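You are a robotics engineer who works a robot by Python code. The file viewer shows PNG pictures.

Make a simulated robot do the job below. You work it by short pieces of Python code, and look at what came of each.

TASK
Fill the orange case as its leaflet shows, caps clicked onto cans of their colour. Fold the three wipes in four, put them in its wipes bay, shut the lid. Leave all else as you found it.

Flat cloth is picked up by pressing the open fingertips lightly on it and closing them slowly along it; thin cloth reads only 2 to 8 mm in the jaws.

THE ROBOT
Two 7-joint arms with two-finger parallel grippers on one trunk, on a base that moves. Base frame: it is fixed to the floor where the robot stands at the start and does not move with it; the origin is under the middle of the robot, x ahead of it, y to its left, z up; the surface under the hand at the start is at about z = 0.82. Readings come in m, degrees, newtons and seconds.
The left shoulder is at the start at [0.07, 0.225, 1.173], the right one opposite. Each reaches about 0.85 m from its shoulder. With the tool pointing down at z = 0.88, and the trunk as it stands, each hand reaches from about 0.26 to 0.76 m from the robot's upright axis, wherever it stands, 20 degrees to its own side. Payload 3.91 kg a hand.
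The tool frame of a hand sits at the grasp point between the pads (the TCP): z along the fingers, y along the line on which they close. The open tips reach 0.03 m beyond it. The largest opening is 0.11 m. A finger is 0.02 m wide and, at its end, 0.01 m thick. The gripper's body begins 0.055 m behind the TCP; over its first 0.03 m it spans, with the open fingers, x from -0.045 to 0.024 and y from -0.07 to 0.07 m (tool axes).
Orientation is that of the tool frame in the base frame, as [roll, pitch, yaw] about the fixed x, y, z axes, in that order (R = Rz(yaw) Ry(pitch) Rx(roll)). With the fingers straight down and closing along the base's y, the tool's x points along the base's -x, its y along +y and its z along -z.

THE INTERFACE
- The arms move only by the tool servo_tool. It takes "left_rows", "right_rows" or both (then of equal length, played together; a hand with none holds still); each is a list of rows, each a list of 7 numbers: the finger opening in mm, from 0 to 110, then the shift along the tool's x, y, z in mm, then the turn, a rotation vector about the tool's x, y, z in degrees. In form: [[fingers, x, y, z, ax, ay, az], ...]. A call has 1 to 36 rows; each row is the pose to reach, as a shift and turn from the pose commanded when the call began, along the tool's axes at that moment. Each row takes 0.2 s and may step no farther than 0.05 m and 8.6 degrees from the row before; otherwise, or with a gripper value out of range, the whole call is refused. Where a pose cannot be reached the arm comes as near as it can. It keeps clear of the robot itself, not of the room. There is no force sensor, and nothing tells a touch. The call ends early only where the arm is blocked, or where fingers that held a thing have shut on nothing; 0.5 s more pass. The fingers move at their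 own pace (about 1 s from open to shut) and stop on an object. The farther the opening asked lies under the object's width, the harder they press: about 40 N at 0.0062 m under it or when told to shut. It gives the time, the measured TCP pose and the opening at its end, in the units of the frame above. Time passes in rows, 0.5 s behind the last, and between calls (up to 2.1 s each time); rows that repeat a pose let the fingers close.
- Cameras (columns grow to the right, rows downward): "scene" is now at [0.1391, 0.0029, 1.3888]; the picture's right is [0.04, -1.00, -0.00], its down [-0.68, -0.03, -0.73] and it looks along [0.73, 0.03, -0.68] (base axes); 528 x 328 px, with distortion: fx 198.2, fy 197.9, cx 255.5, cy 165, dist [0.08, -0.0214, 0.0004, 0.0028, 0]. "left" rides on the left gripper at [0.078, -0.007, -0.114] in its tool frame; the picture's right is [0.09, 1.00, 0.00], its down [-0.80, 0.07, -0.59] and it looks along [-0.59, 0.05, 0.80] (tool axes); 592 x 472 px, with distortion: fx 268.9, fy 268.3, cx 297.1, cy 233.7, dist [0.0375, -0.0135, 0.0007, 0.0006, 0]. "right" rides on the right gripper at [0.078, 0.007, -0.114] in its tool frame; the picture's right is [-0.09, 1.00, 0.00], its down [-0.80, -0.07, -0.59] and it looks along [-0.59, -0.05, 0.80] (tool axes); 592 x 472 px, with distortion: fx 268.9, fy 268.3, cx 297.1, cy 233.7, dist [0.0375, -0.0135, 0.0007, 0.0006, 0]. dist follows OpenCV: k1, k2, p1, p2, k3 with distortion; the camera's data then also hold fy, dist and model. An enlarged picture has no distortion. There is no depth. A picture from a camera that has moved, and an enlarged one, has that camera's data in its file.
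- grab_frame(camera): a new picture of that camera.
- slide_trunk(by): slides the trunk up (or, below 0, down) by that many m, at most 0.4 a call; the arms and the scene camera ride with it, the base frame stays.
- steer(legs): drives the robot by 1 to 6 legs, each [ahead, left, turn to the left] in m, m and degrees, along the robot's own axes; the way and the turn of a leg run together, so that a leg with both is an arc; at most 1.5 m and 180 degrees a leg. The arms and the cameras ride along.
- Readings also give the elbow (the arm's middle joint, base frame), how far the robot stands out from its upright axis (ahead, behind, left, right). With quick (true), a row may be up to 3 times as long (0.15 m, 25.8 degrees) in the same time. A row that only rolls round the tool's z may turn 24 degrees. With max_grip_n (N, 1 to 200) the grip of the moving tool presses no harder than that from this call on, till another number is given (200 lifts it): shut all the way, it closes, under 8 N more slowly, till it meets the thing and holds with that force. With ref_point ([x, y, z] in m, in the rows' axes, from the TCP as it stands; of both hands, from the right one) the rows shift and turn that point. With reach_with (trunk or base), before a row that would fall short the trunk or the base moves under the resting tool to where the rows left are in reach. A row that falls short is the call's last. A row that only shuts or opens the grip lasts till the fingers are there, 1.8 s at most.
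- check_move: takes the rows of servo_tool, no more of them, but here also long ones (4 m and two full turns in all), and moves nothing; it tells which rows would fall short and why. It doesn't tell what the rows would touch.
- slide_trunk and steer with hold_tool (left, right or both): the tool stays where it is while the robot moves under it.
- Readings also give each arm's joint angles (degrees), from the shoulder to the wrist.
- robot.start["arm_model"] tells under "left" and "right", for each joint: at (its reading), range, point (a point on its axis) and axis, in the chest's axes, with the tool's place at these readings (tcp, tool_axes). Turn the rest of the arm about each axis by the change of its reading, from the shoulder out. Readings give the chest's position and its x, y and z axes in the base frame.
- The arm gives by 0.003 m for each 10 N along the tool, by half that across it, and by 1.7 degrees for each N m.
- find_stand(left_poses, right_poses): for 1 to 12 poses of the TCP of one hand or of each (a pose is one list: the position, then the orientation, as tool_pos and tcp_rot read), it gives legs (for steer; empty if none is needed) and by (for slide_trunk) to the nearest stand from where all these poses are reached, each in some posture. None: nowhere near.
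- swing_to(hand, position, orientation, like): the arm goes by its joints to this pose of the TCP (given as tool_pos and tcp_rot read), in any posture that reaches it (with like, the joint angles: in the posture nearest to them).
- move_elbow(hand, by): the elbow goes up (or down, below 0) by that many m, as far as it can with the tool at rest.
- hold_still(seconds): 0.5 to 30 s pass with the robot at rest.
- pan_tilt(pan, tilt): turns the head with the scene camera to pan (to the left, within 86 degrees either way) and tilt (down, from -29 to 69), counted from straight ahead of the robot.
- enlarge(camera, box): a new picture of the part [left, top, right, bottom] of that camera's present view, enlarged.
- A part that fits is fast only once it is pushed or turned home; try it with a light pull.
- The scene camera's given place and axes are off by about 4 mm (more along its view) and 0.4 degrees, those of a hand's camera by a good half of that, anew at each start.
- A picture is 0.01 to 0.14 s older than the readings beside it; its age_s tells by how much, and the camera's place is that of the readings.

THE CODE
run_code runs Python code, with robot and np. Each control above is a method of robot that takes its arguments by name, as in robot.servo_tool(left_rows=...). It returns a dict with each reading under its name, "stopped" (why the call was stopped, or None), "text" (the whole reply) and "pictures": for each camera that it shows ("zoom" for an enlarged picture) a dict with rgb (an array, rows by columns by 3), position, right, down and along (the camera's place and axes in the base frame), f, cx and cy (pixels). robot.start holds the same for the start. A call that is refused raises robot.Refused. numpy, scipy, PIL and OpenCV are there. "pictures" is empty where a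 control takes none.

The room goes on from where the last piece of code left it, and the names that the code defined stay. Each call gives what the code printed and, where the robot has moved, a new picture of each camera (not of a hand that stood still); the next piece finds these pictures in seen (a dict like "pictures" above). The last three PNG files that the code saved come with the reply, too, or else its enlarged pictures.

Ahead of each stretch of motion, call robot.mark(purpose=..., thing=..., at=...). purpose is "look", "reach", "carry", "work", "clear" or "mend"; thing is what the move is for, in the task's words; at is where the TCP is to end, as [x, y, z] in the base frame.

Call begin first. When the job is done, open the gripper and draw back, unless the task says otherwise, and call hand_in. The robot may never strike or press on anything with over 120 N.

Request:
begin()

```text
The code runs in /workdir/runs/start0.
time: 0.0
left_tool_pos: [0.4949, 0.1733, 1.0415]
left_tcp_rot: [-180.0, 0.0, -179.8]
left_width: 0.1099
left_joint angles: [134.5, 30.7, -126.6, 99.8, -73.0, 34.7, 152.2]
left_elbow: [0.268, 0.365, 1.351]
right_tool_pos: [0.391, -0.2097, 1.0549]
right_tcp_rot: [180.0, -0.1, -180.0]
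right_width: 0.1099
right_joint angles: [148.1, 46.7, -127.8, 124.2, -76.4, 35.0, 158.9]
right_elbow: [0.195, -0.432, 1.351]
trunk travel left (down, up): [-0.668, 0.272]
robot x, y, heading: [0.0044, -0.0005, 0.2]
stands out: [0.55, 0.26, 0.44, 0.51]
chest position: [0.0045, -0.0004, 1.1732]
chest axes: [[1.0, 0.0, -0.0038], [0.0, 1.0, 0.0003], [0.0038, -0.0003, 1.0]]
head pan, tilt: [2.3, 42.9]
at 0 s; pictures: scene, right, left
```

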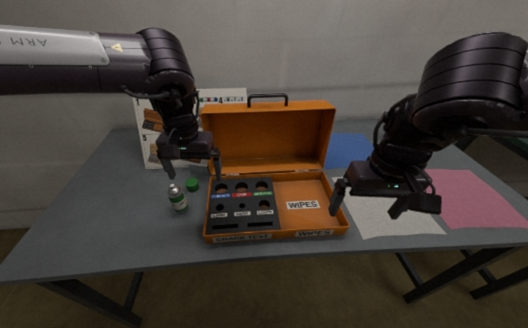

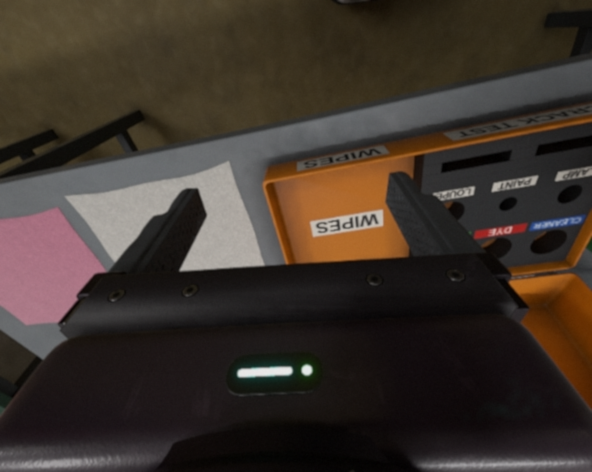

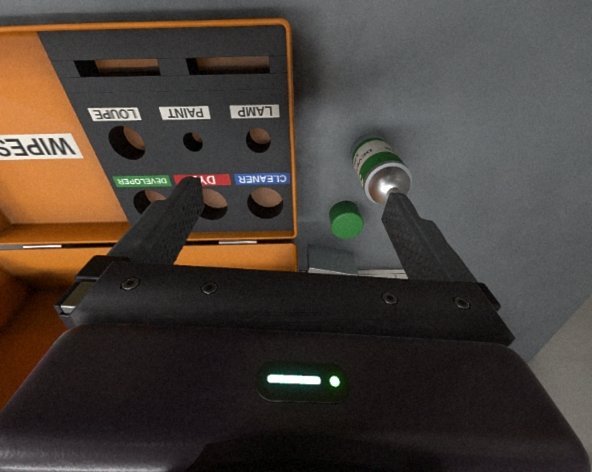

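```python
print(robot.start.keys())
for k,v in robot.start.items():
    if k not in ('pictures','text'): print(k, v)
for k,v in robot.start['pictures'].items():
    print(k, {a:(b if a!='rgb' else b.shape) for a,b in v.items()})
r=robot.enlarge(camera='scene', box=[120,70,280,180])
r=robot.enlarge(camera='scene', box=[140,140,300,250])
r=robot.enlarge(camera='scene', box=[280,100,528,260])
print(r['text'])
```

```text
dict_keys(['stopped', 'text', 'time', 'left_tool_pos', 'left_tcp_rot', 'left_width', 'left_joint angles', 'left_elbow', 'right_tool_pos', 'right_tcp_rot', 'right_width', 'right_joint angles', 'right_elbow', 'trunk travel left (down, up)', 'robot x, y, heading', 'stands out', 'chest position', 'chest axes', 'head pan, tilt', 'pictures', 'arm_model'])
stopped None
time 0.0
left_tool_pos [0.4949, 0.1733, 1.0415]
left_tcp_rot [-180.0, 0.0, -179.8]
left_width 0.1099
left_joint angles [134.5, 30.7, -126.6, 99.8, -73.0, 34.7, 152.2]
left_elbow [0.268, 0.365, 1.351]
right_tool_pos [0.391, -0.2097, 1.0549]
right_tcp_rot [180.0, -0.1, -180.0]
right_width 0.1099
right_joint angles [148.1, 46.7, -127.8, 124.2, -76.4, 35.0, 158.9]
right_elbow [0.195, -0.432, 1.351]
trunk travel left (down, up) [-0.668, 0.272]
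robot x, y, heading [0.0044, -0.0005, 0.2]
stands out [0.55, 0.26, 0.44, 0.51]
chest position [0.0045, -0.0004, 1.1732]
chest axes [[1.0, 0.0, -0.0038], [0.0, 1.0, 0.0003], [0.0038, -0.0003, 1.0]]
head pan, tilt [2.3, 42.9]
arm_model {'left': {'at': [134.55, 30.74, -126.63, 99.78, -73.01, 34.65, 152.18], 'range': [[-66.0, 170.0], [-23.0, 147.0], [-147.0, 147.0], [2.0, 144.0], [-84.0, 84.0], [-115.0, 115.0], [-172.0, 172.0]], 'point': [[0.0655, 0.1554, 0.0004], [0.0655, 0.2254, 0.0004], [0.1205, 0.2714, 0.0548], [0.2629, 0.3649, 0.1792], [0.4475, 0.1542, 0.1236], [0.4856, 0.1741, 0.0621], [0.486, 0.1741, 0.0071]], 'axis': [[0.0, -1.0, 0.0003], [-0.7042, 0.0002, 0.71], [-0.6103, -0.5113, -0.6051], [0.3486, 0.5126, -0.7847], [-0.7223, -0.3866, -0.5735], [-0.4693, 0.883, -0.0042], [-0.0072, 0.0009, 1.0]], 'slides': [False, False, False, False, False, False, False], 'tcp': [0.487, 0.174, -0.1278], 'tool_axes': [[-1.0, -0.0029, -0.0072], [-0.0029, 1.0, -0.0009], [0.0072, -0.0009, -1.0]]}, 'right': {'at': [148.1, 46.67, -127.82, 124.23, -76.36, 34.96, 158.86], 'range': [[-66.0, 170.0], [-23.0, 147.0], [-147.0, 147.0], [2.0, 144.0], [-84.0, 84.0], [-115.0, 115.0], [-172.0, 172.0]], 'point': [[0.0655, -0.1546, 0.0005], [0.0655, -0.2246, 0.0005], [0.098, -0.2901, 0.0531], [0.1901, -0.432, 0.1791], [0.3417, -0.1936, 0.1363], [0.382, -0.2091, 0.075], [0.3823, -0.2091, 0.02]], 'axis': [[0.0, -1.0, 0.0003], [0.851, -0.0002, -0.5252], [0.3604, -0.7273, 0.5841], [-0.4379, 0.421, 0.7943], [0.7613, -0.2963, 0.5767], [0.3614, 0.9324, 0.002], [0.005, 0.0002, -1.0]], 'slides': [False, False, False, False, False, False, False], 'tcp': [0.383, -0.2091, -0.115], 'tool_axes': [[-1.0, 0.0008, -0.005], [0.0008, 1.0, 0.0002], [0.005, 0.0002, -1.0]]}}
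scene {'position': array([0.1391, 0.0029, 1.3888]), 'right': array([ 3.990e-02, -9.992e-01, -5.000e-04]), 'down': array([-0.6826, -0.0269, -0.7303]), 'along': array([ 0.7297,  0.0294, -0.6831]), 'f': 198.2, 'cx': 255.5, 'cy': 165.0, 'fy': 197.9, 'dist': array([ 0.08  , -0.0214,  0.0004,  0.0028,  0.    ]), 'model': 'radial', 'age_s': 0.03, 'rgb': (328, 528, 3)}
right {'position': array([ 0.3133, -0.2024,  1.1701]), 'right': array([0.0875, 0.9962, 0.0014]), 'down': array([ 0.8022, -0.0712,  0.5928]), 'along': array([ 0.5908, -0.0507, -0.8053]), 'f': 268.9, 'cx': 297.1, 'cy': 233.7, 'fy': 268.3, 'dist': array([ 0.0375, -0.0135,  0.0007,  0.0006,  0.    ]), 'model': 'radial', 'age_s': 0.038, 'rgb': (472, 592, 3)}
left {'position': array([0.4181, 0.167 , 1.1554]), 'right': array([-0.0922,  0.9958,  0.    ]), 'down': array([0.8004, 0.0741, 0.5949]), 'along': array([ 0.5923,  0.0548, -0.8038]), 'f': 268.9, 'cx': 297.1, 'cy': 233.7, 'fy': 268.3, 'dist': array([ 0.0375, -0.0135,  0.0007,  0.0006,  0.    ]), 'model': 'radial', 'age_s': 0.03, 'rgb': (472, 592, 3)}
2.08 times; it has an f, cx and cy of its own
at 0 s; pictures: 002_zoom.png, 003_zoom.png, 004_zoom.png
```

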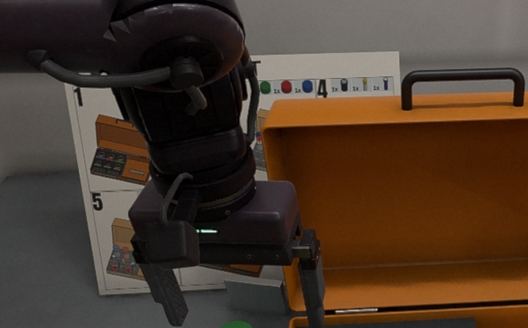

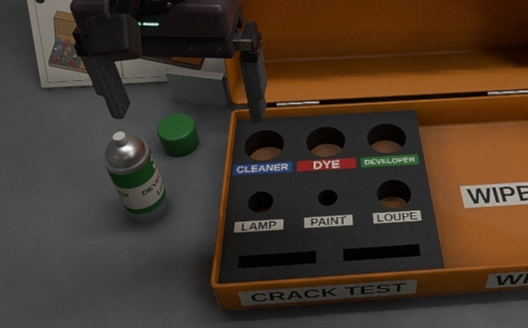

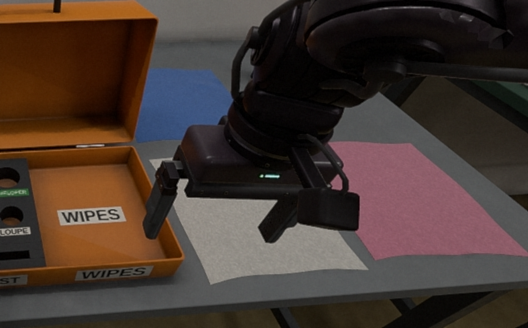

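```python
from PIL import Image
import cv2
def save(pic,name,scale=1):
    im=Image.fromarray(pic['rgb'])
    if scale!=1: im=im.resize((int(im.width*scale),int(im.height*scale)),Image.LANCZOS)
    im.save(name)
robot.mark(purpose='look',thing='the items for the case',at=[0.4949,0.1733,1.0415])
r=robot.pan_tilt(pan=55,tilt=35)
print(r['text'])
a=robot.grab_frame(camera='scene')['pictures']['scene']; save(a,'a.png',2)
r=robot.pan_tilt(pan=-55,tilt=35)
b=robot.grab_frame(camera='scene')['pictures']['scene']; save(b,'b.png',2)
```

```text
time: 1.6
left_tool_pos: [0.4952, 0.1733, 1.0412]
left_tcp_rot: [-180.0, -0.1, -179.8]
left_width: 0.1099
left_joint angles: [134.5, 30.7, -126.6, 99.7, -73.0, 34.7, 152.1]
left_elbow: [0.268, 0.364, 1.351]
right_tool_pos: [0.3912, -0.2098, 1.0546]
right_tcp_rot: [179.9, -0.2, -180.0]
right_width: 0.1099
right_joint angles: [148.0, 46.7, -127.9, 124.2, -76.4, 35.0, 158.8]
right_elbow: [0.196, -0.432, 1.351]
trunk travel left (down, up): [-0.668, 0.272]
robot x, y, heading: [0.0044, -0.0005, 0.2]
stands out: [0.55, 0.26, 0.44, 0.51]
chest position: [0.0045, -0.0003, 1.1732]
chest axes: [[1.0, 0.0, -0.0038], [0.0, 1.0, 0.0003], [0.0038, -0.0003, 1.0]]
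head pan, tilt: [54.9, 35.0]
at 4 s; pictures: scene, a.png, b.png
```

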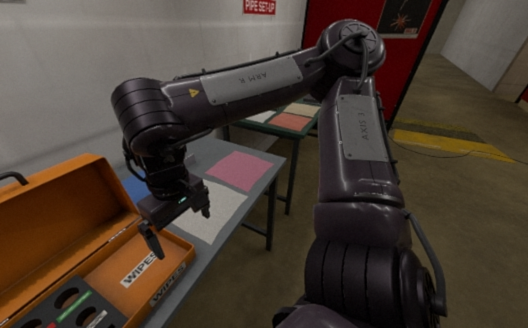

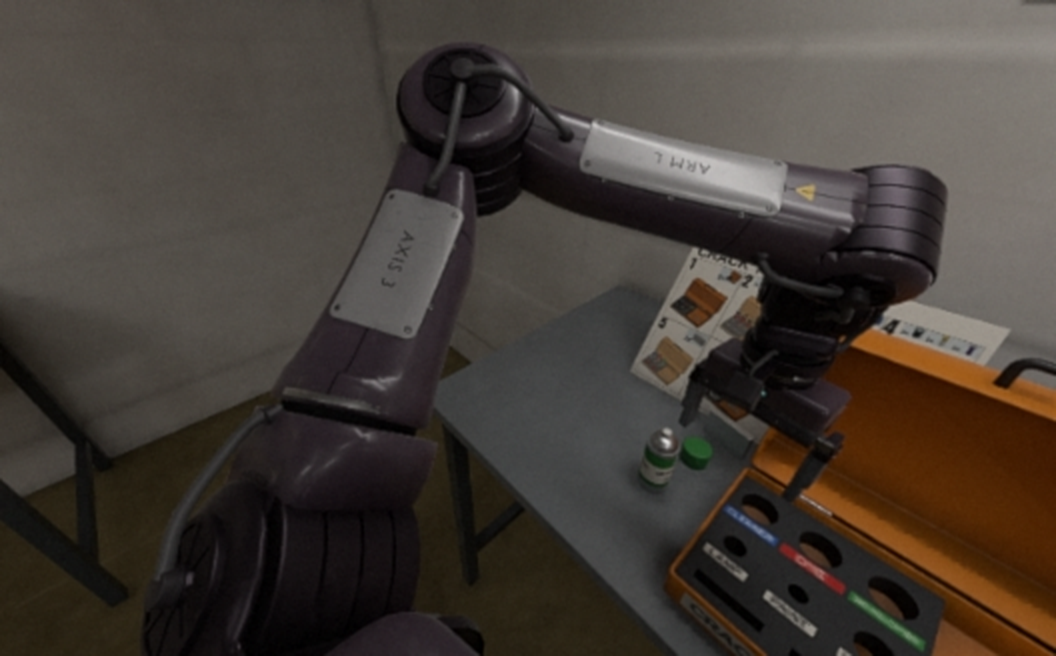

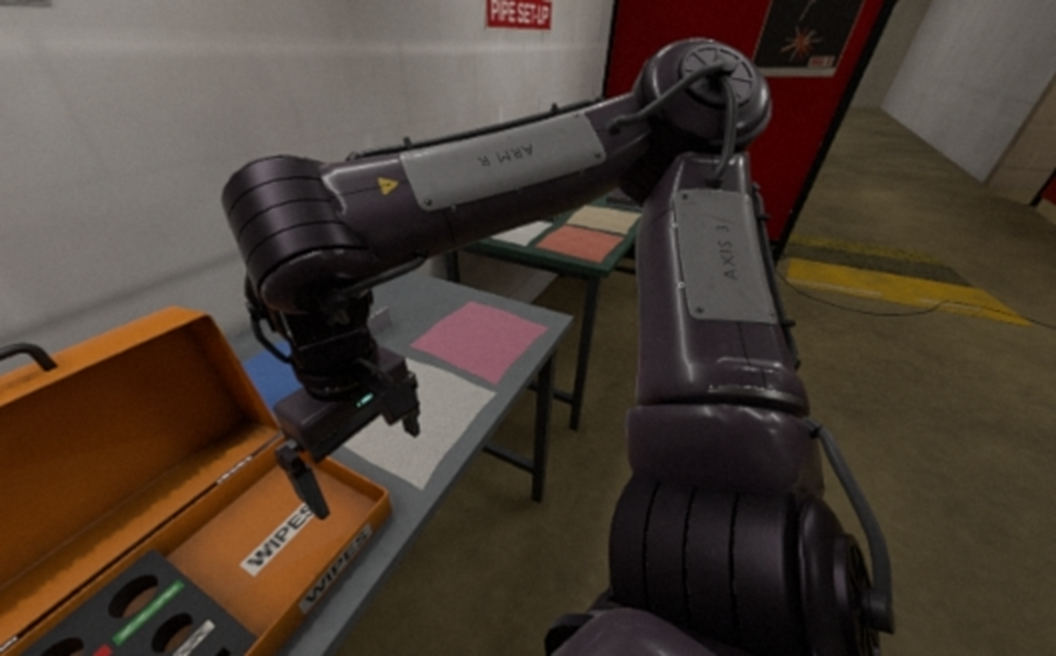

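```python
r=robot.enlarge(camera='scene', box=[220,70,340,150])
r=robot.enlarge(camera='scene', box=[150,125,290,215])
r=robot.enlarge(camera='scene', box=[200,0,450,160])
```

```text
at 4 s; pictures: 010_zoom.png, 011_zoom.png, 012_zoom.png
```

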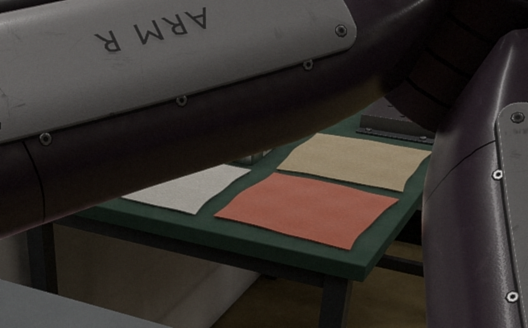

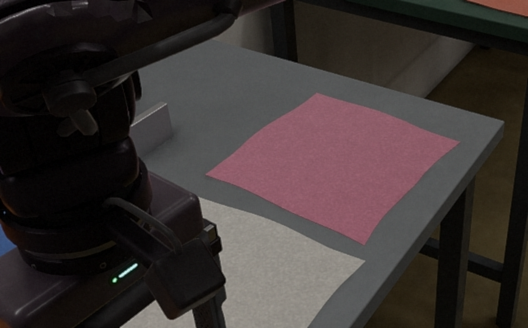

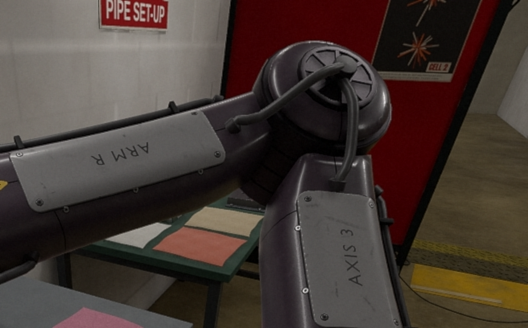

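```python
from scipy.spatial.transform import Rotation as Rot
def ray(pic,u,v):
    f=pic['f']; fy=pic.get('fy',f) or f
    K=np.array([[f,0,pic['cx']],[0,fy,pic['cy']],[0,0,1.]])
    d=pic.get('dist',None)
    if d is None: d=np.zeros(5)
    p=cv2.undistortPoints(np.array([[[u,v]]],float),K,np.array(d,float))[0,0]
    r=p[0]*np.array(pic['right'])+p[1]*np.array(pic['down'])+np.array(pic['along'])
    return np.array(pic['position'],float), r/np.linalg.norm(r)
def onz(pic,u,v,z):
    o,r=ray(pic,u,v); return o+r*(z-o[2])/r[2]
def proj(pic,P):
    P=np.atleast_2d(np.array(P,float))-np.array(pic['position'])
    c=np.stack([P@np.array(pic['right']),P@np.array(pic['down']),P@np.array(pic['along'])],1)
    f=pic['f']; fy=pic.get('fy',f) or f
    K=np.array([[f,0,pic['cx']],[0,fy,pic['cy']],[0,0,1.]])
    d=pic.get('dist',None)
    if d is None: d=np.zeros(5)
    return cv2.projectPoints(c,np.zeros(3),np.zeros(3),K,np.array(d,float))[0][:,0]
def tri(*obs):
    A=np.zeros((3,3));b=np.zeros(3);rs=[]
    for pic,u,v in obs:
        o,r=ray(pic,u,v);M=np.eye(3)-np.outer(r,r);A+=M;b+=M@o;rs.append((o,M))
    P=np.linalg.solve(A,b)
    return P,[round(float(np.linalg.norm(M@(P-o)))*1000,1) for o,M in rs]
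np.set_printoptions(precision=4,suppress=True,linewidth=150)
S0=robot.start['pictures']
s=S0['scene']
for n,(u,v) in dict(canbase=(179,206),cap=(192,187),leafL=(143,169),caseFL=(203,243),caseFR=(348,235),tabFL=(0,281),tabF=(400,250),whiteFL=(361,238),whiteFR=(446,234),pinkFL=(453,229),blueFarR=(364,133)).items():
    print(n,onz(s,u,v,0.82))
print('can top',tri((s,172,185),(S0['left'],393,190)))
print('cap top',tri((s,192,182),(S0['left'],347,224)))
print('lamp hole',tri((s,219,207),(S0['left'],258,139),(S0['right'],570,194)))
print('paint hole',tri((s,242,205.5),(S0['left'],193,142),(S0['right'],508,204)))
print('case corner', tri((s,348.5,226),(S0['right'],264,181)))
for (u,v) in [(258,112),(290,122),(318,112),(300,139)]:
    print(onz(b,u,v,0.82))
```

```text
canbase [0.5319 0.2799 0.82  ]
cap [0.6171 0.2596 0.82  ]
leafL [0.7053 0.4809 0.82  ]
caseFL [0.4065 0.1678 0.82  ]
caseFR [ 0.451  -0.2607  0.82  ]
tabFL [0.3005 0.6465 0.82  ]
tabF [ 0.4155 -0.3881  0.82  ]
whiteFL [ 0.444  -0.2951  0.82  ]
whiteFR [ 0.4728 -0.5406  0.82  ]
pinkFL [ 0.4906 -0.5706  0.82  ]
blueFarR [ 0.9988 -0.4966  0.82  ]
can top (array([0.5182, 0.2614, 0.9449]), [1.8, 1.8])
cap top (array([0.6309, 0.2599, 0.8331]), [0.7, 0.7])
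lamp hole (array([0.5128, 0.1343, 0.8526]), [3.1, 2.8, 0.6])
paint hole (array([0.5224, 0.062 , 0.8516]), [3.1, 3.3, 0.8])
case corner (array([ 0.4615, -0.2572,  0.8501]), [1.4, 1.4])
[ 0.9949 -1.378   0.82  ]
[ 0.6878 -1.3437  0.82  ]
[ 0.5957 -1.65    0.82  ]
[ 0.5151 -1.1409  0.82  ]
at 4 s; pictures: none, as the robot has not moved
```

```python
from scipy.spatial.transform import Slerp
ST={}
CMD={}
GRIP={'left':110.,'right':110.}
def eul(e): return Rot.from_euler('xyz',e,degrees=True)
def upd(r,sync=False):
    for k,v in r.items():
        if k not in('pictures','text'): ST[k]=v
    if sync:
        for h in('left','right'): CMD[h]=meas(h)
    return r
def meas(h): return np.array(ST[h+'_tool_pos'],float), eul(ST[h+'_tcp_rot'])
upd(robot.start,True)
def down(yaw=0,tilt=0,side=0):
    # yaw 0: camera on the robot's side, fingers close along y. tilt>0: fingers lean forward (away from camera side)
    return Rot.from_euler('z',yaw,degrees=True)*Rot.from_euler('x',side,degrees=True)*Rot.from_euler('y',-tilt,degrees=True)*eul([180,0,180])
def path(h,wps,step=0.04,astep=7.5,ease=True,n=None,blend=0.0,start=None):
    """wps: list of (pos,rot or None,grip or None). returns list of (pos,rot,grip)"""
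    p0,R0=start if start is not None else CMD[h]; g0=GRIP[h]
    P=[np.array(p0,float)];Rs=[R0];G=[g0]
    for w in wps:
        w=tuple(w)+(None,)*(3-len(w))
        P.append(np.array(w[0],float) if w[0] is not None else P[-1]);Rs.append(w[1] if w[1] is not None else Rs[-1]);G.append(w[2] if w[2] is not None else G[-1])
    L=[max(np.linalg.norm(P[i+1]-P[i])/step,np.degrees((Rs[i].inv()*Rs[i+1]).magnitude())/astep,1e-3) for i in range(len(P)-1)]
    T=np.concatenate([[0],np.cumsum(L)]);tot=T[-1]
    if n is None: n=max(1,int(np.ceil(tot+(1.0 if ease and tot>1.5 else 0)-1e-6)))
    if ease and n>=3:
        w=np.ones(n);w[0]=0.5;w[-1]=0.5
    else: w=np.ones(n)
    s=np.cumsum(w)/w.sum()*tot
    sl=Slerp(T,Rot.concatenate(Rs));P=np.array(P)
    def pos(t): return np.array([np.interp(t,T,P[:,k]) for k in range(3)])
    out=[]
    for t in s:
        t=min(t,tot)
        bl=min(blend,t,tot-t)
        p=np.mean([pos(t+d) for d in np.linspace(-bl,bl,9)],0) if bl>0 else pos(t)
        out.append((p,sl(t),float(np.interp(t,T,G))))
    return out
def torows(h,pts):
    p0,R0=CMD[h];Ri=R0.inv()
    return [[round(float(g),2)]+[round(float(x),3) for x in Ri.apply(p-p0)*1000]+[round(float(x),3) for x in np.degrees((Ri*R).as_rotvec())] for p,R,g in pts]
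def brief(r,hs=('left','right')):
    s=f"t={r.get('time')} stopped={r.get('stopped')}"
    for h in hs: s+=f"\n  {h}: {r[h+'_tool_pos']} {r[h+'_tcp_rot']} w={r[h+'_width']} cmd={np.round(CMD[h][0],4)} q={r[h+'_joint angles']}"
    print(s)
def play(left=None,right=None,quiet=False,**kw):
    d={k:list(v) for k,v in(('left',left),('right',right)) if v}
    n=max(len(v) for v in d.values())
    for k in d: d[k]+= [d[k][-1]]*(n-len(d[k]))
    for i in range(0,n,36):
        args={k+'_rows':torows(k,v[i:i+36]) for k,v in d.items()}
        r=upd(robot.servo_tool(**args,**kw))
        for k,v in d.items():
            e=v[i:i+36][-1];CMD[k]=(e[0].copy(),e[1]);GRIP[k]=e[2]
        if r['stopped']:
            print('STOPPED:',r['text'])
            for k in d: CMD[k]=meas(k)
            break
    if not quiet: brief(r,tuple(d))
    return r
def go(h,*wps,step=0.04,astep=7.5,blend=0.0,n=None,hold=0,quiet=False,**kw):
    pts=path(h,wps,step=step,astep=astep,blend=blend,n=n)
    pts+= [pts[-1]]*hold
    return play(**{h:pts},quiet=quiet,**kw)
def chk(h,*wps):
    pts=[];p,R=CMD[h]
    for w in wps:
        w=tuple(w)+(None,)*(3-len(w))
        p=np.array(w[0],float) if w[0] is not None else p; R=w[1] if w[1] is not None else R
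        pts.append((p,R,GRIP[h]))
    r=robot.check_move(**{h+'_rows':torows(h,pts)});print(r['text']);return r
print(down().as_matrix(), down(0,30).as_matrix())
r=chk('left',([0.33,0.42,1.03],down(0)))
print(r.keys())
```

```text
[[-1.  0.  0.]
 [ 0.  1.  0.]
 [ 0.  0. -1.]] [[-0.866  0.     0.5  ]
 [ 0.     1.     0.   ]
 [-0.5    0.    -0.866]]
left hand would fall short: row 1 (row 1: joint 3, 5 at its end (1 is at the shoulder); short by 0.109 m and 0.0 degrees; another posture of the arm reaches the last pose; with reach_with the robot looks for a place from which the rows are in reach)
dict_keys(['stopped', 'text', 'left hand would fall short', 'pictures'])
at 4 s; pictures: scene
```

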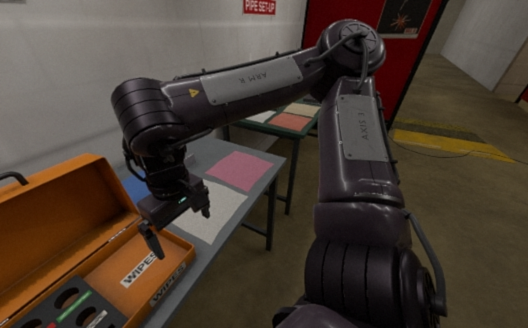

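```python
from scipy.optimize import least_squares
AM=robot.start['arm_model']
def fk(h,q,chest=None):
    m=AM[h];R=np.eye(3);t=np.zeros(3);pts=[]
    for i in range(7):
        a=np.array(m['axis'][i]);p=np.array(m['point'][i])
        pts.append(R@p+t)
        Ri=Rot.from_rotvec(a/np.linalg.norm(a)*np.radians(q[i]-m['at'][i])).as_matrix()
        t=R@(p-Ri@p)+t;R=R@Ri
    P=R@np.array(m['tcp'])+t;T=R@np.array(m['tool_axes']).T
    cp,ca=chest if chest is not None else (np.array(ST['chest position']),np.array(ST['chest axes']).T)
    return cp+ca@P,Rot.from_matrix(ca@T),cp+np.array(pts)@ca.T
def ik(h,p,R,q0,chest=None,w=0.0003,margin=3):
    rg=np.array(AM[h]['range']);q0=np.clip(np.array(q0,float),rg[:,0]+margin+.1,rg[:,1]-margin-.1)
    def f(q):
        P,T,_=fk(h,q,chest);return np.concatenate([(P-p)*10,(T*R.inv()).as_rotvec()*2,w*(q-q0)])
    s=least_squares(f,q0,bounds=(rg[:,0]+margin,rg[:,1]-margin))
    return s.x,np.linalg.norm(s.fun[:3])/10,np.degrees(np.linalg.norm(s.fun[3:6])/2)
def allik(h,p,R,chest=None,N=25):
    rg=np.array(AM[h]['range']);rng=np.random.default_rng(0);out=[]
    for i in range(N):
        q,e,a=ik(h,np.array(p),R,rng.uniform(rg[:,0],rg[:,1]),chest,w=0.00003)
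        if e<0.002 and a<1: out.append(q)
    return out
print(fk('left',ST['left_joint angles'])[0])
print(fk('left',[0]*7))
for p in ([0.33,0.42,1.03],[0.5,0.17,1.04],[0.55,0.2,0.88]):
    print(p)
    for q in sorted(allik('left',p,down()),key=lambda q:q[0]): print(np.round(q),fk('left',q)[2][3])
```

```text
[0.4907 0.1732 1.0433]
(array([0.07  , 0.2251, 0.3236]), Rotation.from_matrix(array([[-1.    ,  0.0001,  0.    ],
                            [ 0.0001,  1.    ,  0.0001],
                            [-0.    ,  0.0001, -1.    ]])), array([[0.07  , 0.155 , 1.1734],
       [0.07  , 0.225 , 1.1734],
       [0.0699, 0.225 , 1.0834],
       [0.09  , 0.225 , 0.8734],
       [0.07  , 0.225 , 0.5885],
       [0.07  , 0.2251, 0.5135],
       [0.07  , 0.2251, 0.4585]]))
[0.33, 0.42, 1.03]
[  9. 144. -20. 126. -50.  38. 126.] [0.051  0.4068 1.4121]
[ 11. 138. -17. 126. -58.  36. 124.] [0.0466 0.4297 1.3924]
[ 17. 119. -10. 123. -81.  28. 118.] [0.0473 0.4885 1.3163]
[ 17. 119. -10. 123. -81.  28. 118.] [0.0473 0.4885 1.3163]
[ 17. 119. -10. 123. -81.  28. 118.] [0.0473 0.4885 1.3163]
[137. -20. 109. 125.  62.  35. 164.] [0.2718 0.1402 1.3795]
[137. -20. 109. 125.  62.  35. 164.] [0.2718 0.1402 1.3795]
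[167.  -3. 137. 128.  15.  43. 148.] [0.152  0.2251 1.4627]
[0.5, 0.17, 1.04]
[ 127.   32. -117.   96.  -81.   30.  148.] [0.2868 0.3691 1.3238]
[ 127.   32. -117.   96.  -81.   30.  148.] [0.2868 0.3691 1.3238]
[ 144.   21. -144.  101.  -53.   44.  160.] [0.2488 0.3204 1.3955]
[ 144.   21. -144.  101.  -53.   44.  160.] [0.2488 0.3204 1.3955]
[0.55, 0.2, 0.88]
[  94.   34. -102.   79.  -81.    5.  135.] [0.3291 0.377  1.1873]
[  94.   34. -102.   79.  -81.    5.  135.] [0.3291 0.377  1.1873]
[ 118.   22. -144.   87.  -48.   28.  153.] [0.3267 0.3257 1.2933]
[ 118.   22. -144.   87.  -48.   28.  153.] [0.3267 0.3257 1.2933]
at 4 s; pictures: none, as the robot has not moved
```

```python
import time
def chestat(x=0,y=0,hd=0,z=1.173): return (np.array([x,y,z]),Rot.from_euler('z',hd,degrees=True).as_matrix())
t0=time.time()
for cz in (1.173,1.27,1.37):
  for z in (0.86,1.0):
    print('chest',cz,'z',z)
    for x in (0.7,0.6,0.5,0.4,0.3):
        line=f'{x}: '
        for y in (0.5,0.4,0.3,0.2,0.1,0,-0.1,-0.2):
            q,e,a=ik('left',np.array([x,y,z]),down(),[110,30,-120,90,-60,20,145],chestat(z=cz),w=0.0001)
            line+=(f' {q[6]:4.0f}/{q[5]:4.0f}' if e<0.002 and a<1 else '     -    ')
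        print(line)
print(time.time()-t0)
```

```text
chest 1.173 z 0.86
0.7:      -         -         -         -         -         -         -         -    
0.6:    97/  46  117/  35  127/  28  137/  26  145/  28  152/  37     -         -    
0.5:   105/  23  120/  16  135/  13  149/  13  159/  14  165/  17  166/  23     -    
0.4:   100/   3  119/   2  140/   3  159/   4  169/  -1     -         -         -    
0.3:    97/  -3  118/  -6  142/  -7  169/  -5     -         -         -         -    
chest 1.173 z 1.0
0.7:      -         -         -         -         -         -         -         -    
0.6:      -      107/  42  121/  38  133/  37  141/  39  150/  52     -         -    
0.5:    97/  27  115/  24  131/  24  146/  26  157/  27  163/  30  164/  36     -    
0.4:      -         -      141/  22  159/  23     -         -         -         -    
0.3:      -         -         -         -         -         -         -         -    
chest 1.27 z 0.86
0.7:      -         -         -         -         -         -         -         -    
0.6:      -      121/  35  129/  27  138/  24  145/  26  156/  39     -         -    
0.5:   109/  23  122/  14  135/   9  147/   7  156/   8  162/  11  164/  19     -    
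0.4:   104/   7  120/   0  138/  -3  155/  -5  168/  -4  169/ -10  169/ -10     -    
0.3:    95/  -7  113/ -14  137/ -17  162/ -17     -         -         -         -    
chest 1.27 z 1.0
0.7:      -         -         -         -         -         -         -         -    
0.6:    92/  46  115/  37  126/  30  137/  29  145/  30  151/  40     -         -    
0.5:   103/  23  118/  18  134/  16  149/  16  159/  18  165/  20  167/  26     -    
0.4:      -      120/   5  141/   7  160/   9  169/   4     -         -         -    
0.3:   100/   4  121/   3  145/   1  169/   1     -         -         -         -    
chest 1.37 z 0.86
0.7:      -         -         -         -         -         -         -         -    
0.6:      -      120/  46  133/  33  140/  30  143/  35     -         -         -    
0.5:   115/  27  123/  16  133/   9  143/   6  151/   6  156/  10   96/ -55     -    
0.4:   110/  11  123/   2  136/  -5  150/  -8  161/  -8  168/  -5  169/  -0     -    
0.3:   101/  -1  115/ -11  134/ -19  154/ -22  169/ -23  169/ -29  169/ -29  112/ -78
chest 1.37 z 1.0
0.7:      -         -         -         -         -         -         -         -    
0.6:   100/  49  120/  34  129/  27  138/  24  145/  26  154/  37     -         -    
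0.5:   107/  22  121/  15  135/  11  148/   9  158/  10  164/  13  165/  20     -    
0.4:   101/   4  119/   0  139/  -1  157/  -2  169/  -2  169/ -12     -         -    
0.3:    95/  -7  115/ -12  139/ -14  165/ -13     -         -         -         -    
11.92798113822937
at 4 s; pictures: none, as the robot has not moved
```

```python
robot.mark(purpose='look',thing='leaflet',at=[0.42,0.5,1.04])
r=upd(robot.slide_trunk(by=0.12,hold_tool='both'),True);brief(r)
chk('left',([0.42,0.5,1.04],down(0)))
r=go('left',([0.42,0.5,1.04],down(0)))
r=upd(robot.pan_tilt(pan=10,tilt=42))
print(r['text'])
p=robot.grab_frame(camera='scene')['pictures']['scene'];save(p,'a.png',2);P1=p
```

```text
t=6.2 stopped=None
  left: [0.4949, 0.1733, 1.0407] [-180.0, -0.1, -179.8] w=0.1099 cmd=[0.4949 0.1733 1.0407] q=[121.4, 31.2, -130.4, 101.8, -62.2, 21.2, 156.6]
  right: [0.3907, -0.2101, 1.0541] [180.0, -0.2, 179.9] w=0.1099 cmd=[ 0.3907 -0.2101  1.0541] q=[133.1, 46.5, -134.8, 126.7, -64.6, 16.2, 162.5]
every row is in reach
t=9.4 stopped=None
  left: [0.4191, 0.5005, 1.0414] [-179.9, -0.1, -179.8] w=0.1099 cmd=[0.42 0.5  1.04] q=[132.7, 79.5, -136.9, 92.2, -85.0, 6.9, 100.2]
time: 11.2
left_tool_pos: [0.4189, 0.5005, 1.0411]
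left_tcp_rot: [-179.9, -0.1, -179.8]
left_width: 0.1099
left_joint angles: [132.7, 79.5, -136.9, 92.3, -85.0, 6.9, 100.2]
left_elbow: [0.13, 0.518, 1.33]
right_tool_pos: [0.3909, -0.2082, 1.0551]
right_tcp_rot: [180.0, -0.2, -180.0]
right_width: 0.1099
right_joint angles: [132.8, 46.3, -134.9, 126.5, -64.4, 16.0, 162.5]
right_elbow: [0.239, -0.432, 1.431]
trunk travel left (down, up): [-0.788, 0.152]
robot x, y, heading: [0.0044, -0.0005, 0.2]
stands out: [0.46, 0.26, 0.58, 0.51]
chest position: [0.0044, 0.0014, 1.294]
chest axes: [[1.0, 0.0, -0.0034], [0.0, 1.0, -0.0011], [0.0034, 0.0011, 1.0]]
head pan, tilt: [10.0, 42.0]
at 11 s; pictures: scene, left, a.png
```

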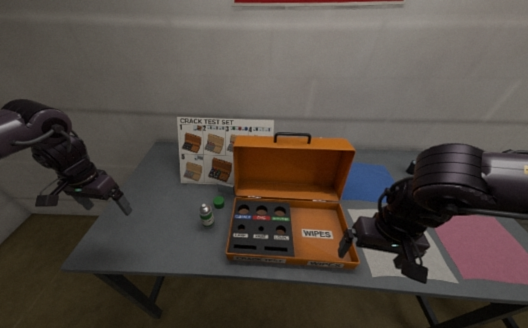

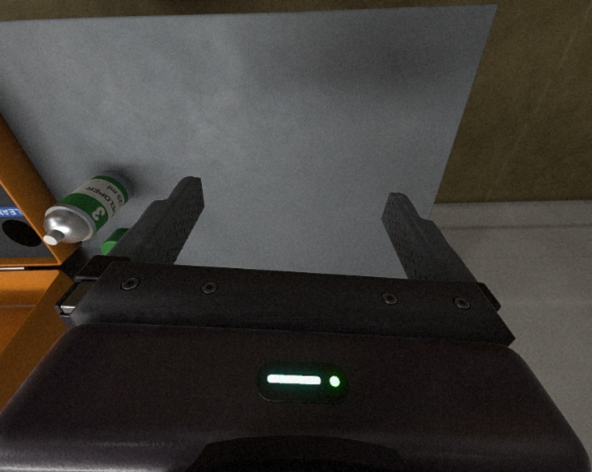

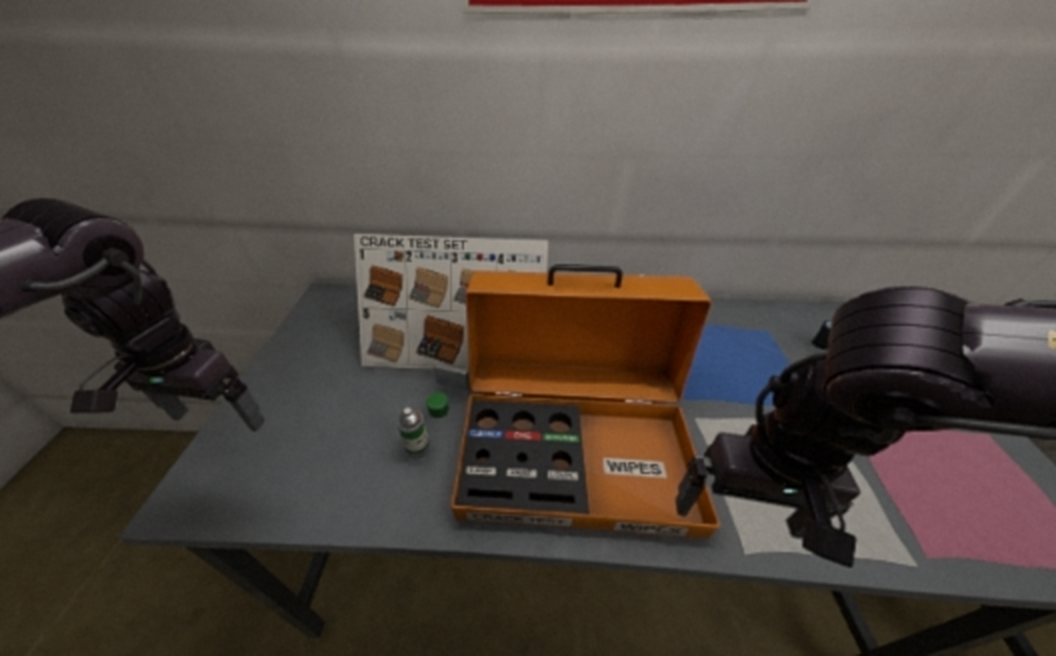

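```python
z1=robot.enlarge(camera='scene', box=[174,114,244,157])['pictures']['zoom'];save(z1,'a.png',2)
z2=robot.enlarge(camera='scene', box=[174,146,244,189])['pictures']['zoom'];save(z2,'b.png',2)
z3=robot.enlarge(camera='scene', box=[215,112,285,155])['pictures']['zoom'];save(z3,'c.png',2)
```

```text
at 11 s; pictures: a.png, b.png, c.png
```

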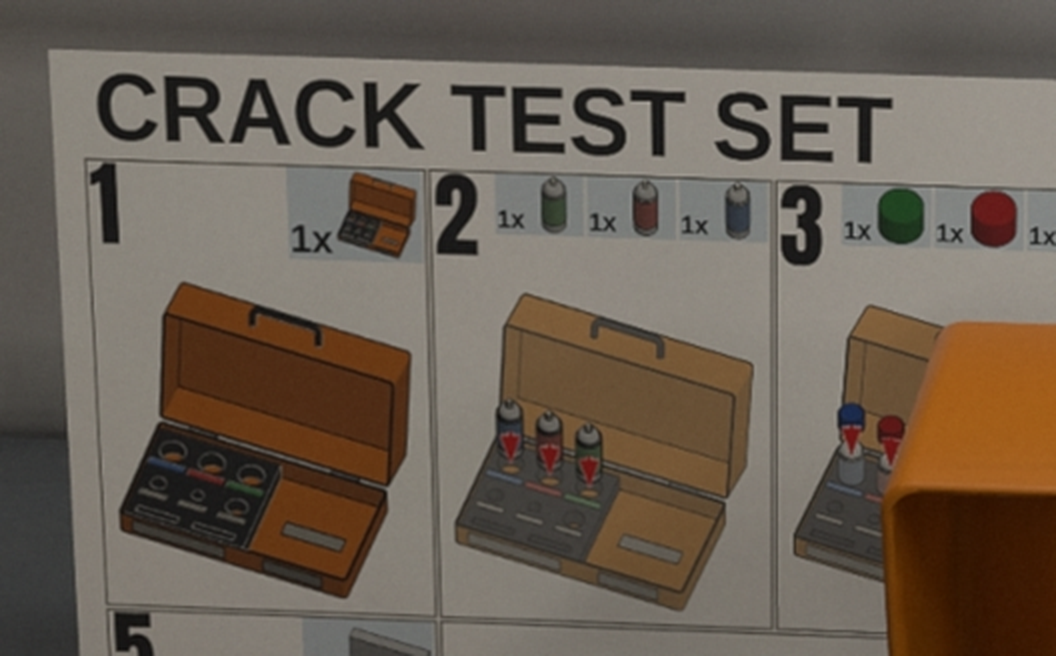

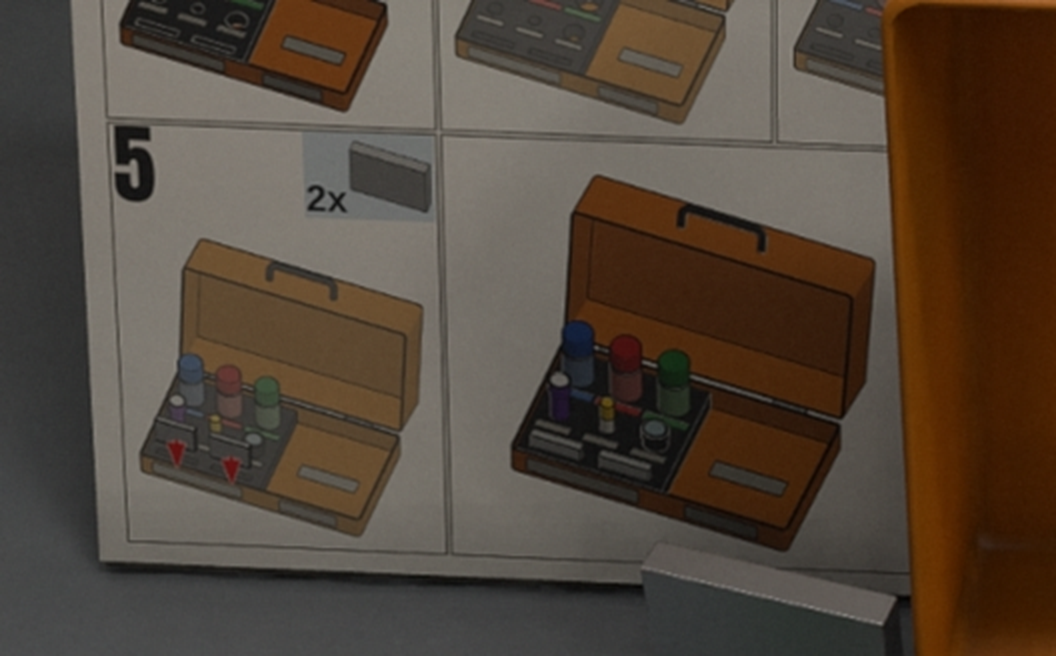

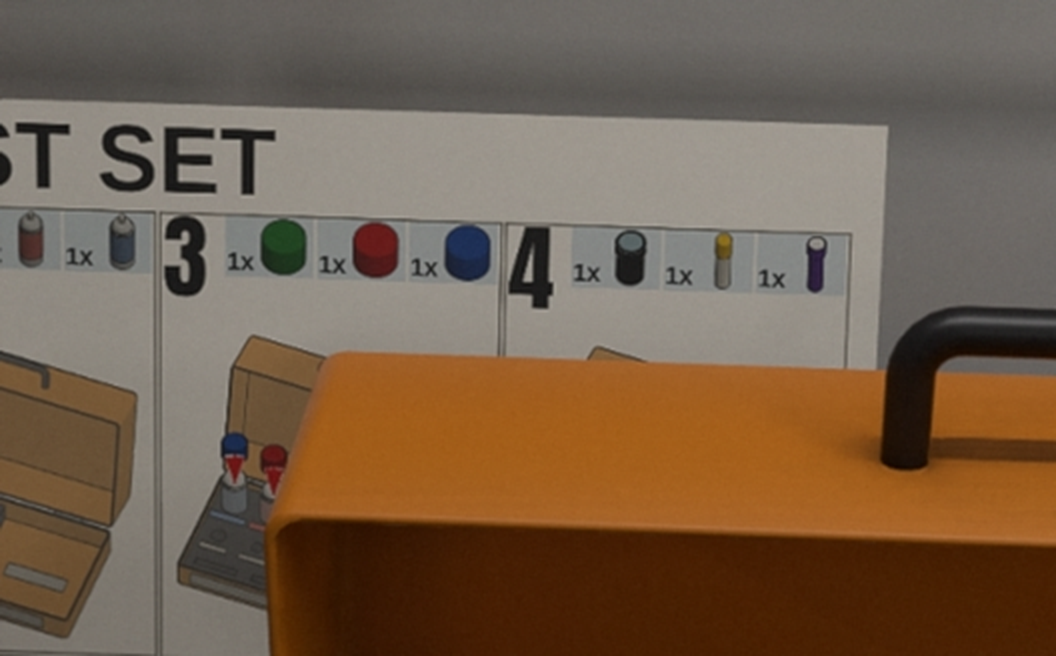

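```python
z4=robot.enlarge(camera='scene', box=[340,130,460,205])['pictures']['zoom'];save(z4,'a.png',2)
z5=robot.enlarge(camera='scene', box=[270,110,370,172])['pictures']['zoom'];save(z5,'b.png',2)
```

```text
at 11 s; pictures: a.png, b.png
```

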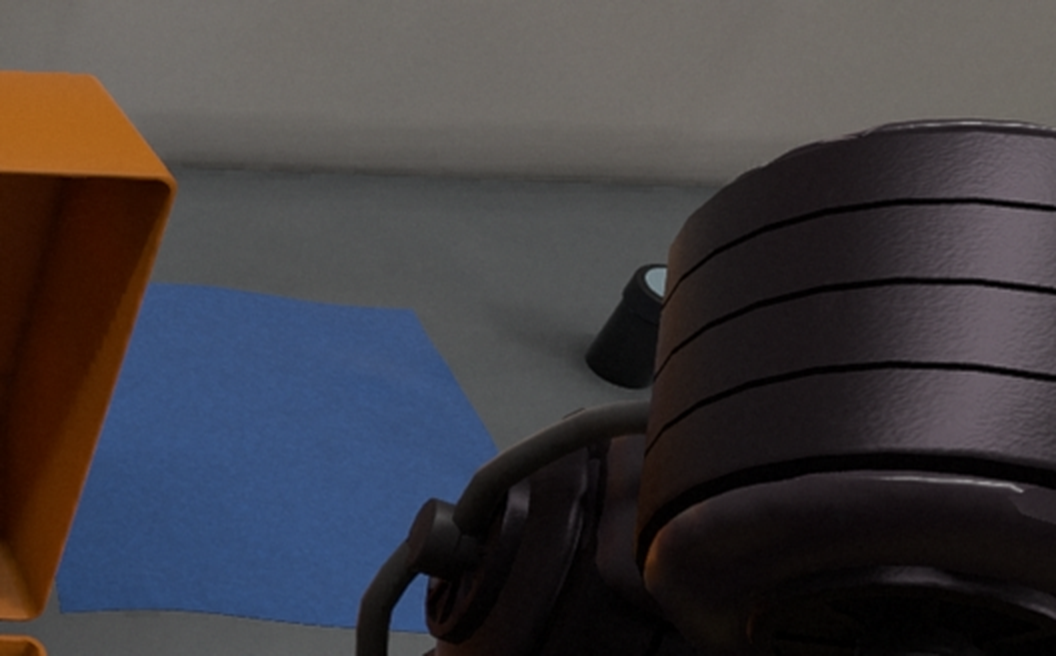

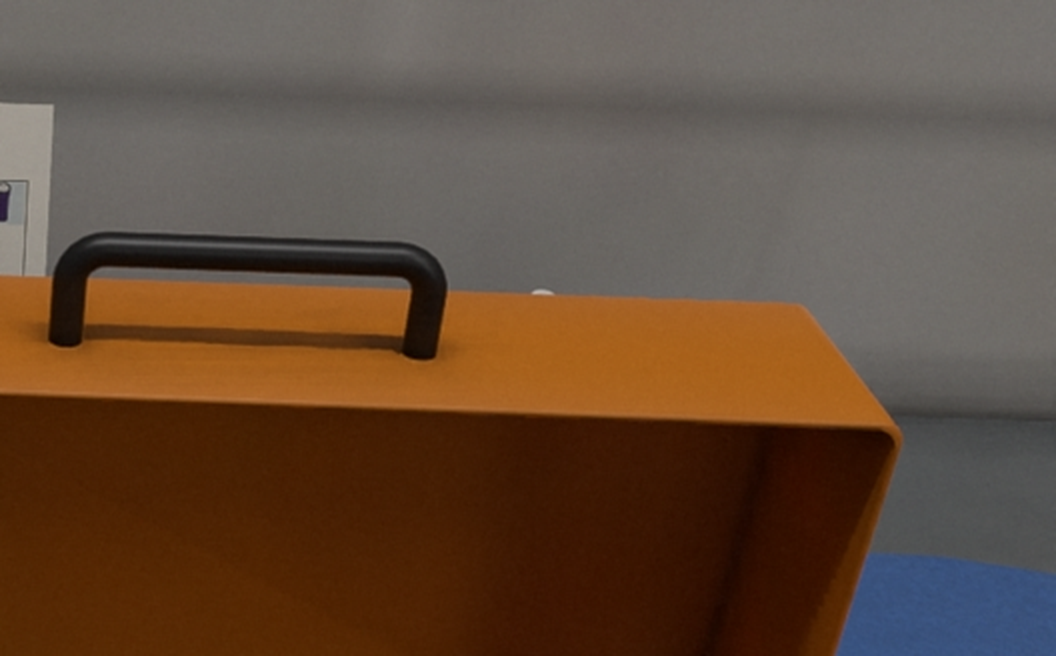

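```python
for n,(u,v) in dict(tabFL=(122,540),tabFarL=(316,283),tabFarR=(830,301),tabF=(1056,600),leafL=(362,367),leafR=(465,371),blueFarR=(768,331),blueNL=(687,399),loupe=(820,342),whiteNL=(744,555),whiteNR=(917,565),whiteFL=(696,418),pinkNL=(929,558),pinkFR=(990,434)).items():
    print(n,onz(P1,u/2,v/2,0.82))
print('nozzle',onz(z5,543/2,291/2,0.945))
print('loupe',onz(z4,620/2,362/2,0.82))
for n,(u,v) in dict(tabNR=(573,315),tabFarR=(408,272),block=(378,330),pinkNR=(546,326),pinkFR=(470,301),pinkFL=(410,347),pinkNL=(495,383),t2NL=(608,268),t2FL=(470,243)).items():
    print(n,onz(b,u/2,v/2,0.82))
print('lid top R',tri((P1,709/2,299/2),(s,335,108)))
print('lid top L',tri((P1,468/2,291/2),(s,201,112)))
print('lid back R',tri((P1,694/2,278/2),(s,326,101)))
print(P1['position'])
```

```text
tabFL [0.2946 0.6689 0.82  ]
tabFarL [0.9903 0.7465 0.82  ]
tabFarR [ 1.1514 -0.6762  0.82  ]
tabF [ 0.4609 -0.7075  0.82  ]
leafL [0.7008 0.4678 0.82  ]
leafR [0.7292 0.2285 0.82  ]
blueFarR [ 0.9959 -0.4865  0.82  ]
blueNL [ 0.7363 -0.261   0.82  ]
loupe [ 0.9747 -0.5922  0.82  ]
whiteNL [ 0.4379 -0.2976  0.82  ]
whiteNR [ 0.4752 -0.5427  0.82  ]
whiteFL [ 0.689  -0.2712  0.82  ]
pinkNL [ 0.4895 -0.5653  0.82  ]
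pinkFR [ 0.7557 -0.798   0.82  ]
nozzle [ 1.0086 -0.1582  0.945 ]
loupe [ 0.9707 -0.5903  0.82  ]
tabNR [ 0.4837 -0.904   0.82  ]
tabFarR [ 1.0328 -0.8242  0.82  ]
block [ 0.8538 -0.5563  0.82  ]
pinkNR [ 0.5158 -0.8173  0.82  ]
pinkFR [ 0.7566 -0.8005  0.82  ]
pinkFL [ 0.7358 -0.5531  0.82  ]
pinkNL [ 0.494  -0.5693  0.82  ]
t2NL [ 0.5236 -1.2194  0.82  ]
t2FL [ 1.0228 -1.1195  0.82  ]
lid top R (array([ 0.7363, -0.2226,  1.0853]), [0.7, 0.7])
lid top L (array([0.6683, 0.1846, 1.1012]), [0.1, 0.1])
lid back R (array([ 0.8297, -0.2192,  1.0643]), [1.1, 1.1])
[0.1383 0.0163 1.5109]
at 11 s; pictures: none, as the robot has not moved
```

```python
def zoom(cam,box,name=None,scale=2):
    z=robot.enlarge(camera=cam,box=[int(round(x)) for x in box])['pictures']['zoom']
    if name: save(z,name,scale)
    return z
def zoomat(cam,P,half,name=None,scale=2):
    p=robot.grab_frame(camera=cam)['pictures'][cam];u,v=proj(p,P)[0];H,W=p['rgb'].shape[:2]
    hv=half*H/W
    u=np.clip(u,half,W-half);v=np.clip(v,hv,H-hv)
    return zoom(cam,[u-half,v-hv,u+half,v+hv],name,scale)
Z1=zoom('scene',[215,195,315,262],'a.png')
Z2=zoom('scene',[175,175,263,230],'b.png')
Z3=zoom('left',[20,130,190,266],'c.png')
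print({k:v for k,v in Z1.items() if k!='rgb'})
```

```text
{'position': array([0.1383, 0.0163, 1.5109]), 'right': array([ 0.1732, -0.9849,  0.0005]), 'down': array([-0.6621, -0.1168, -0.7403]), 'along': array([ 0.7291,  0.1279, -0.6723]), 'f': 991.4, 'cx': 217.7, 'cy': -148.8, 'age_s': 0.025}
at 11 s; pictures: a.png, b.png, c.png
```

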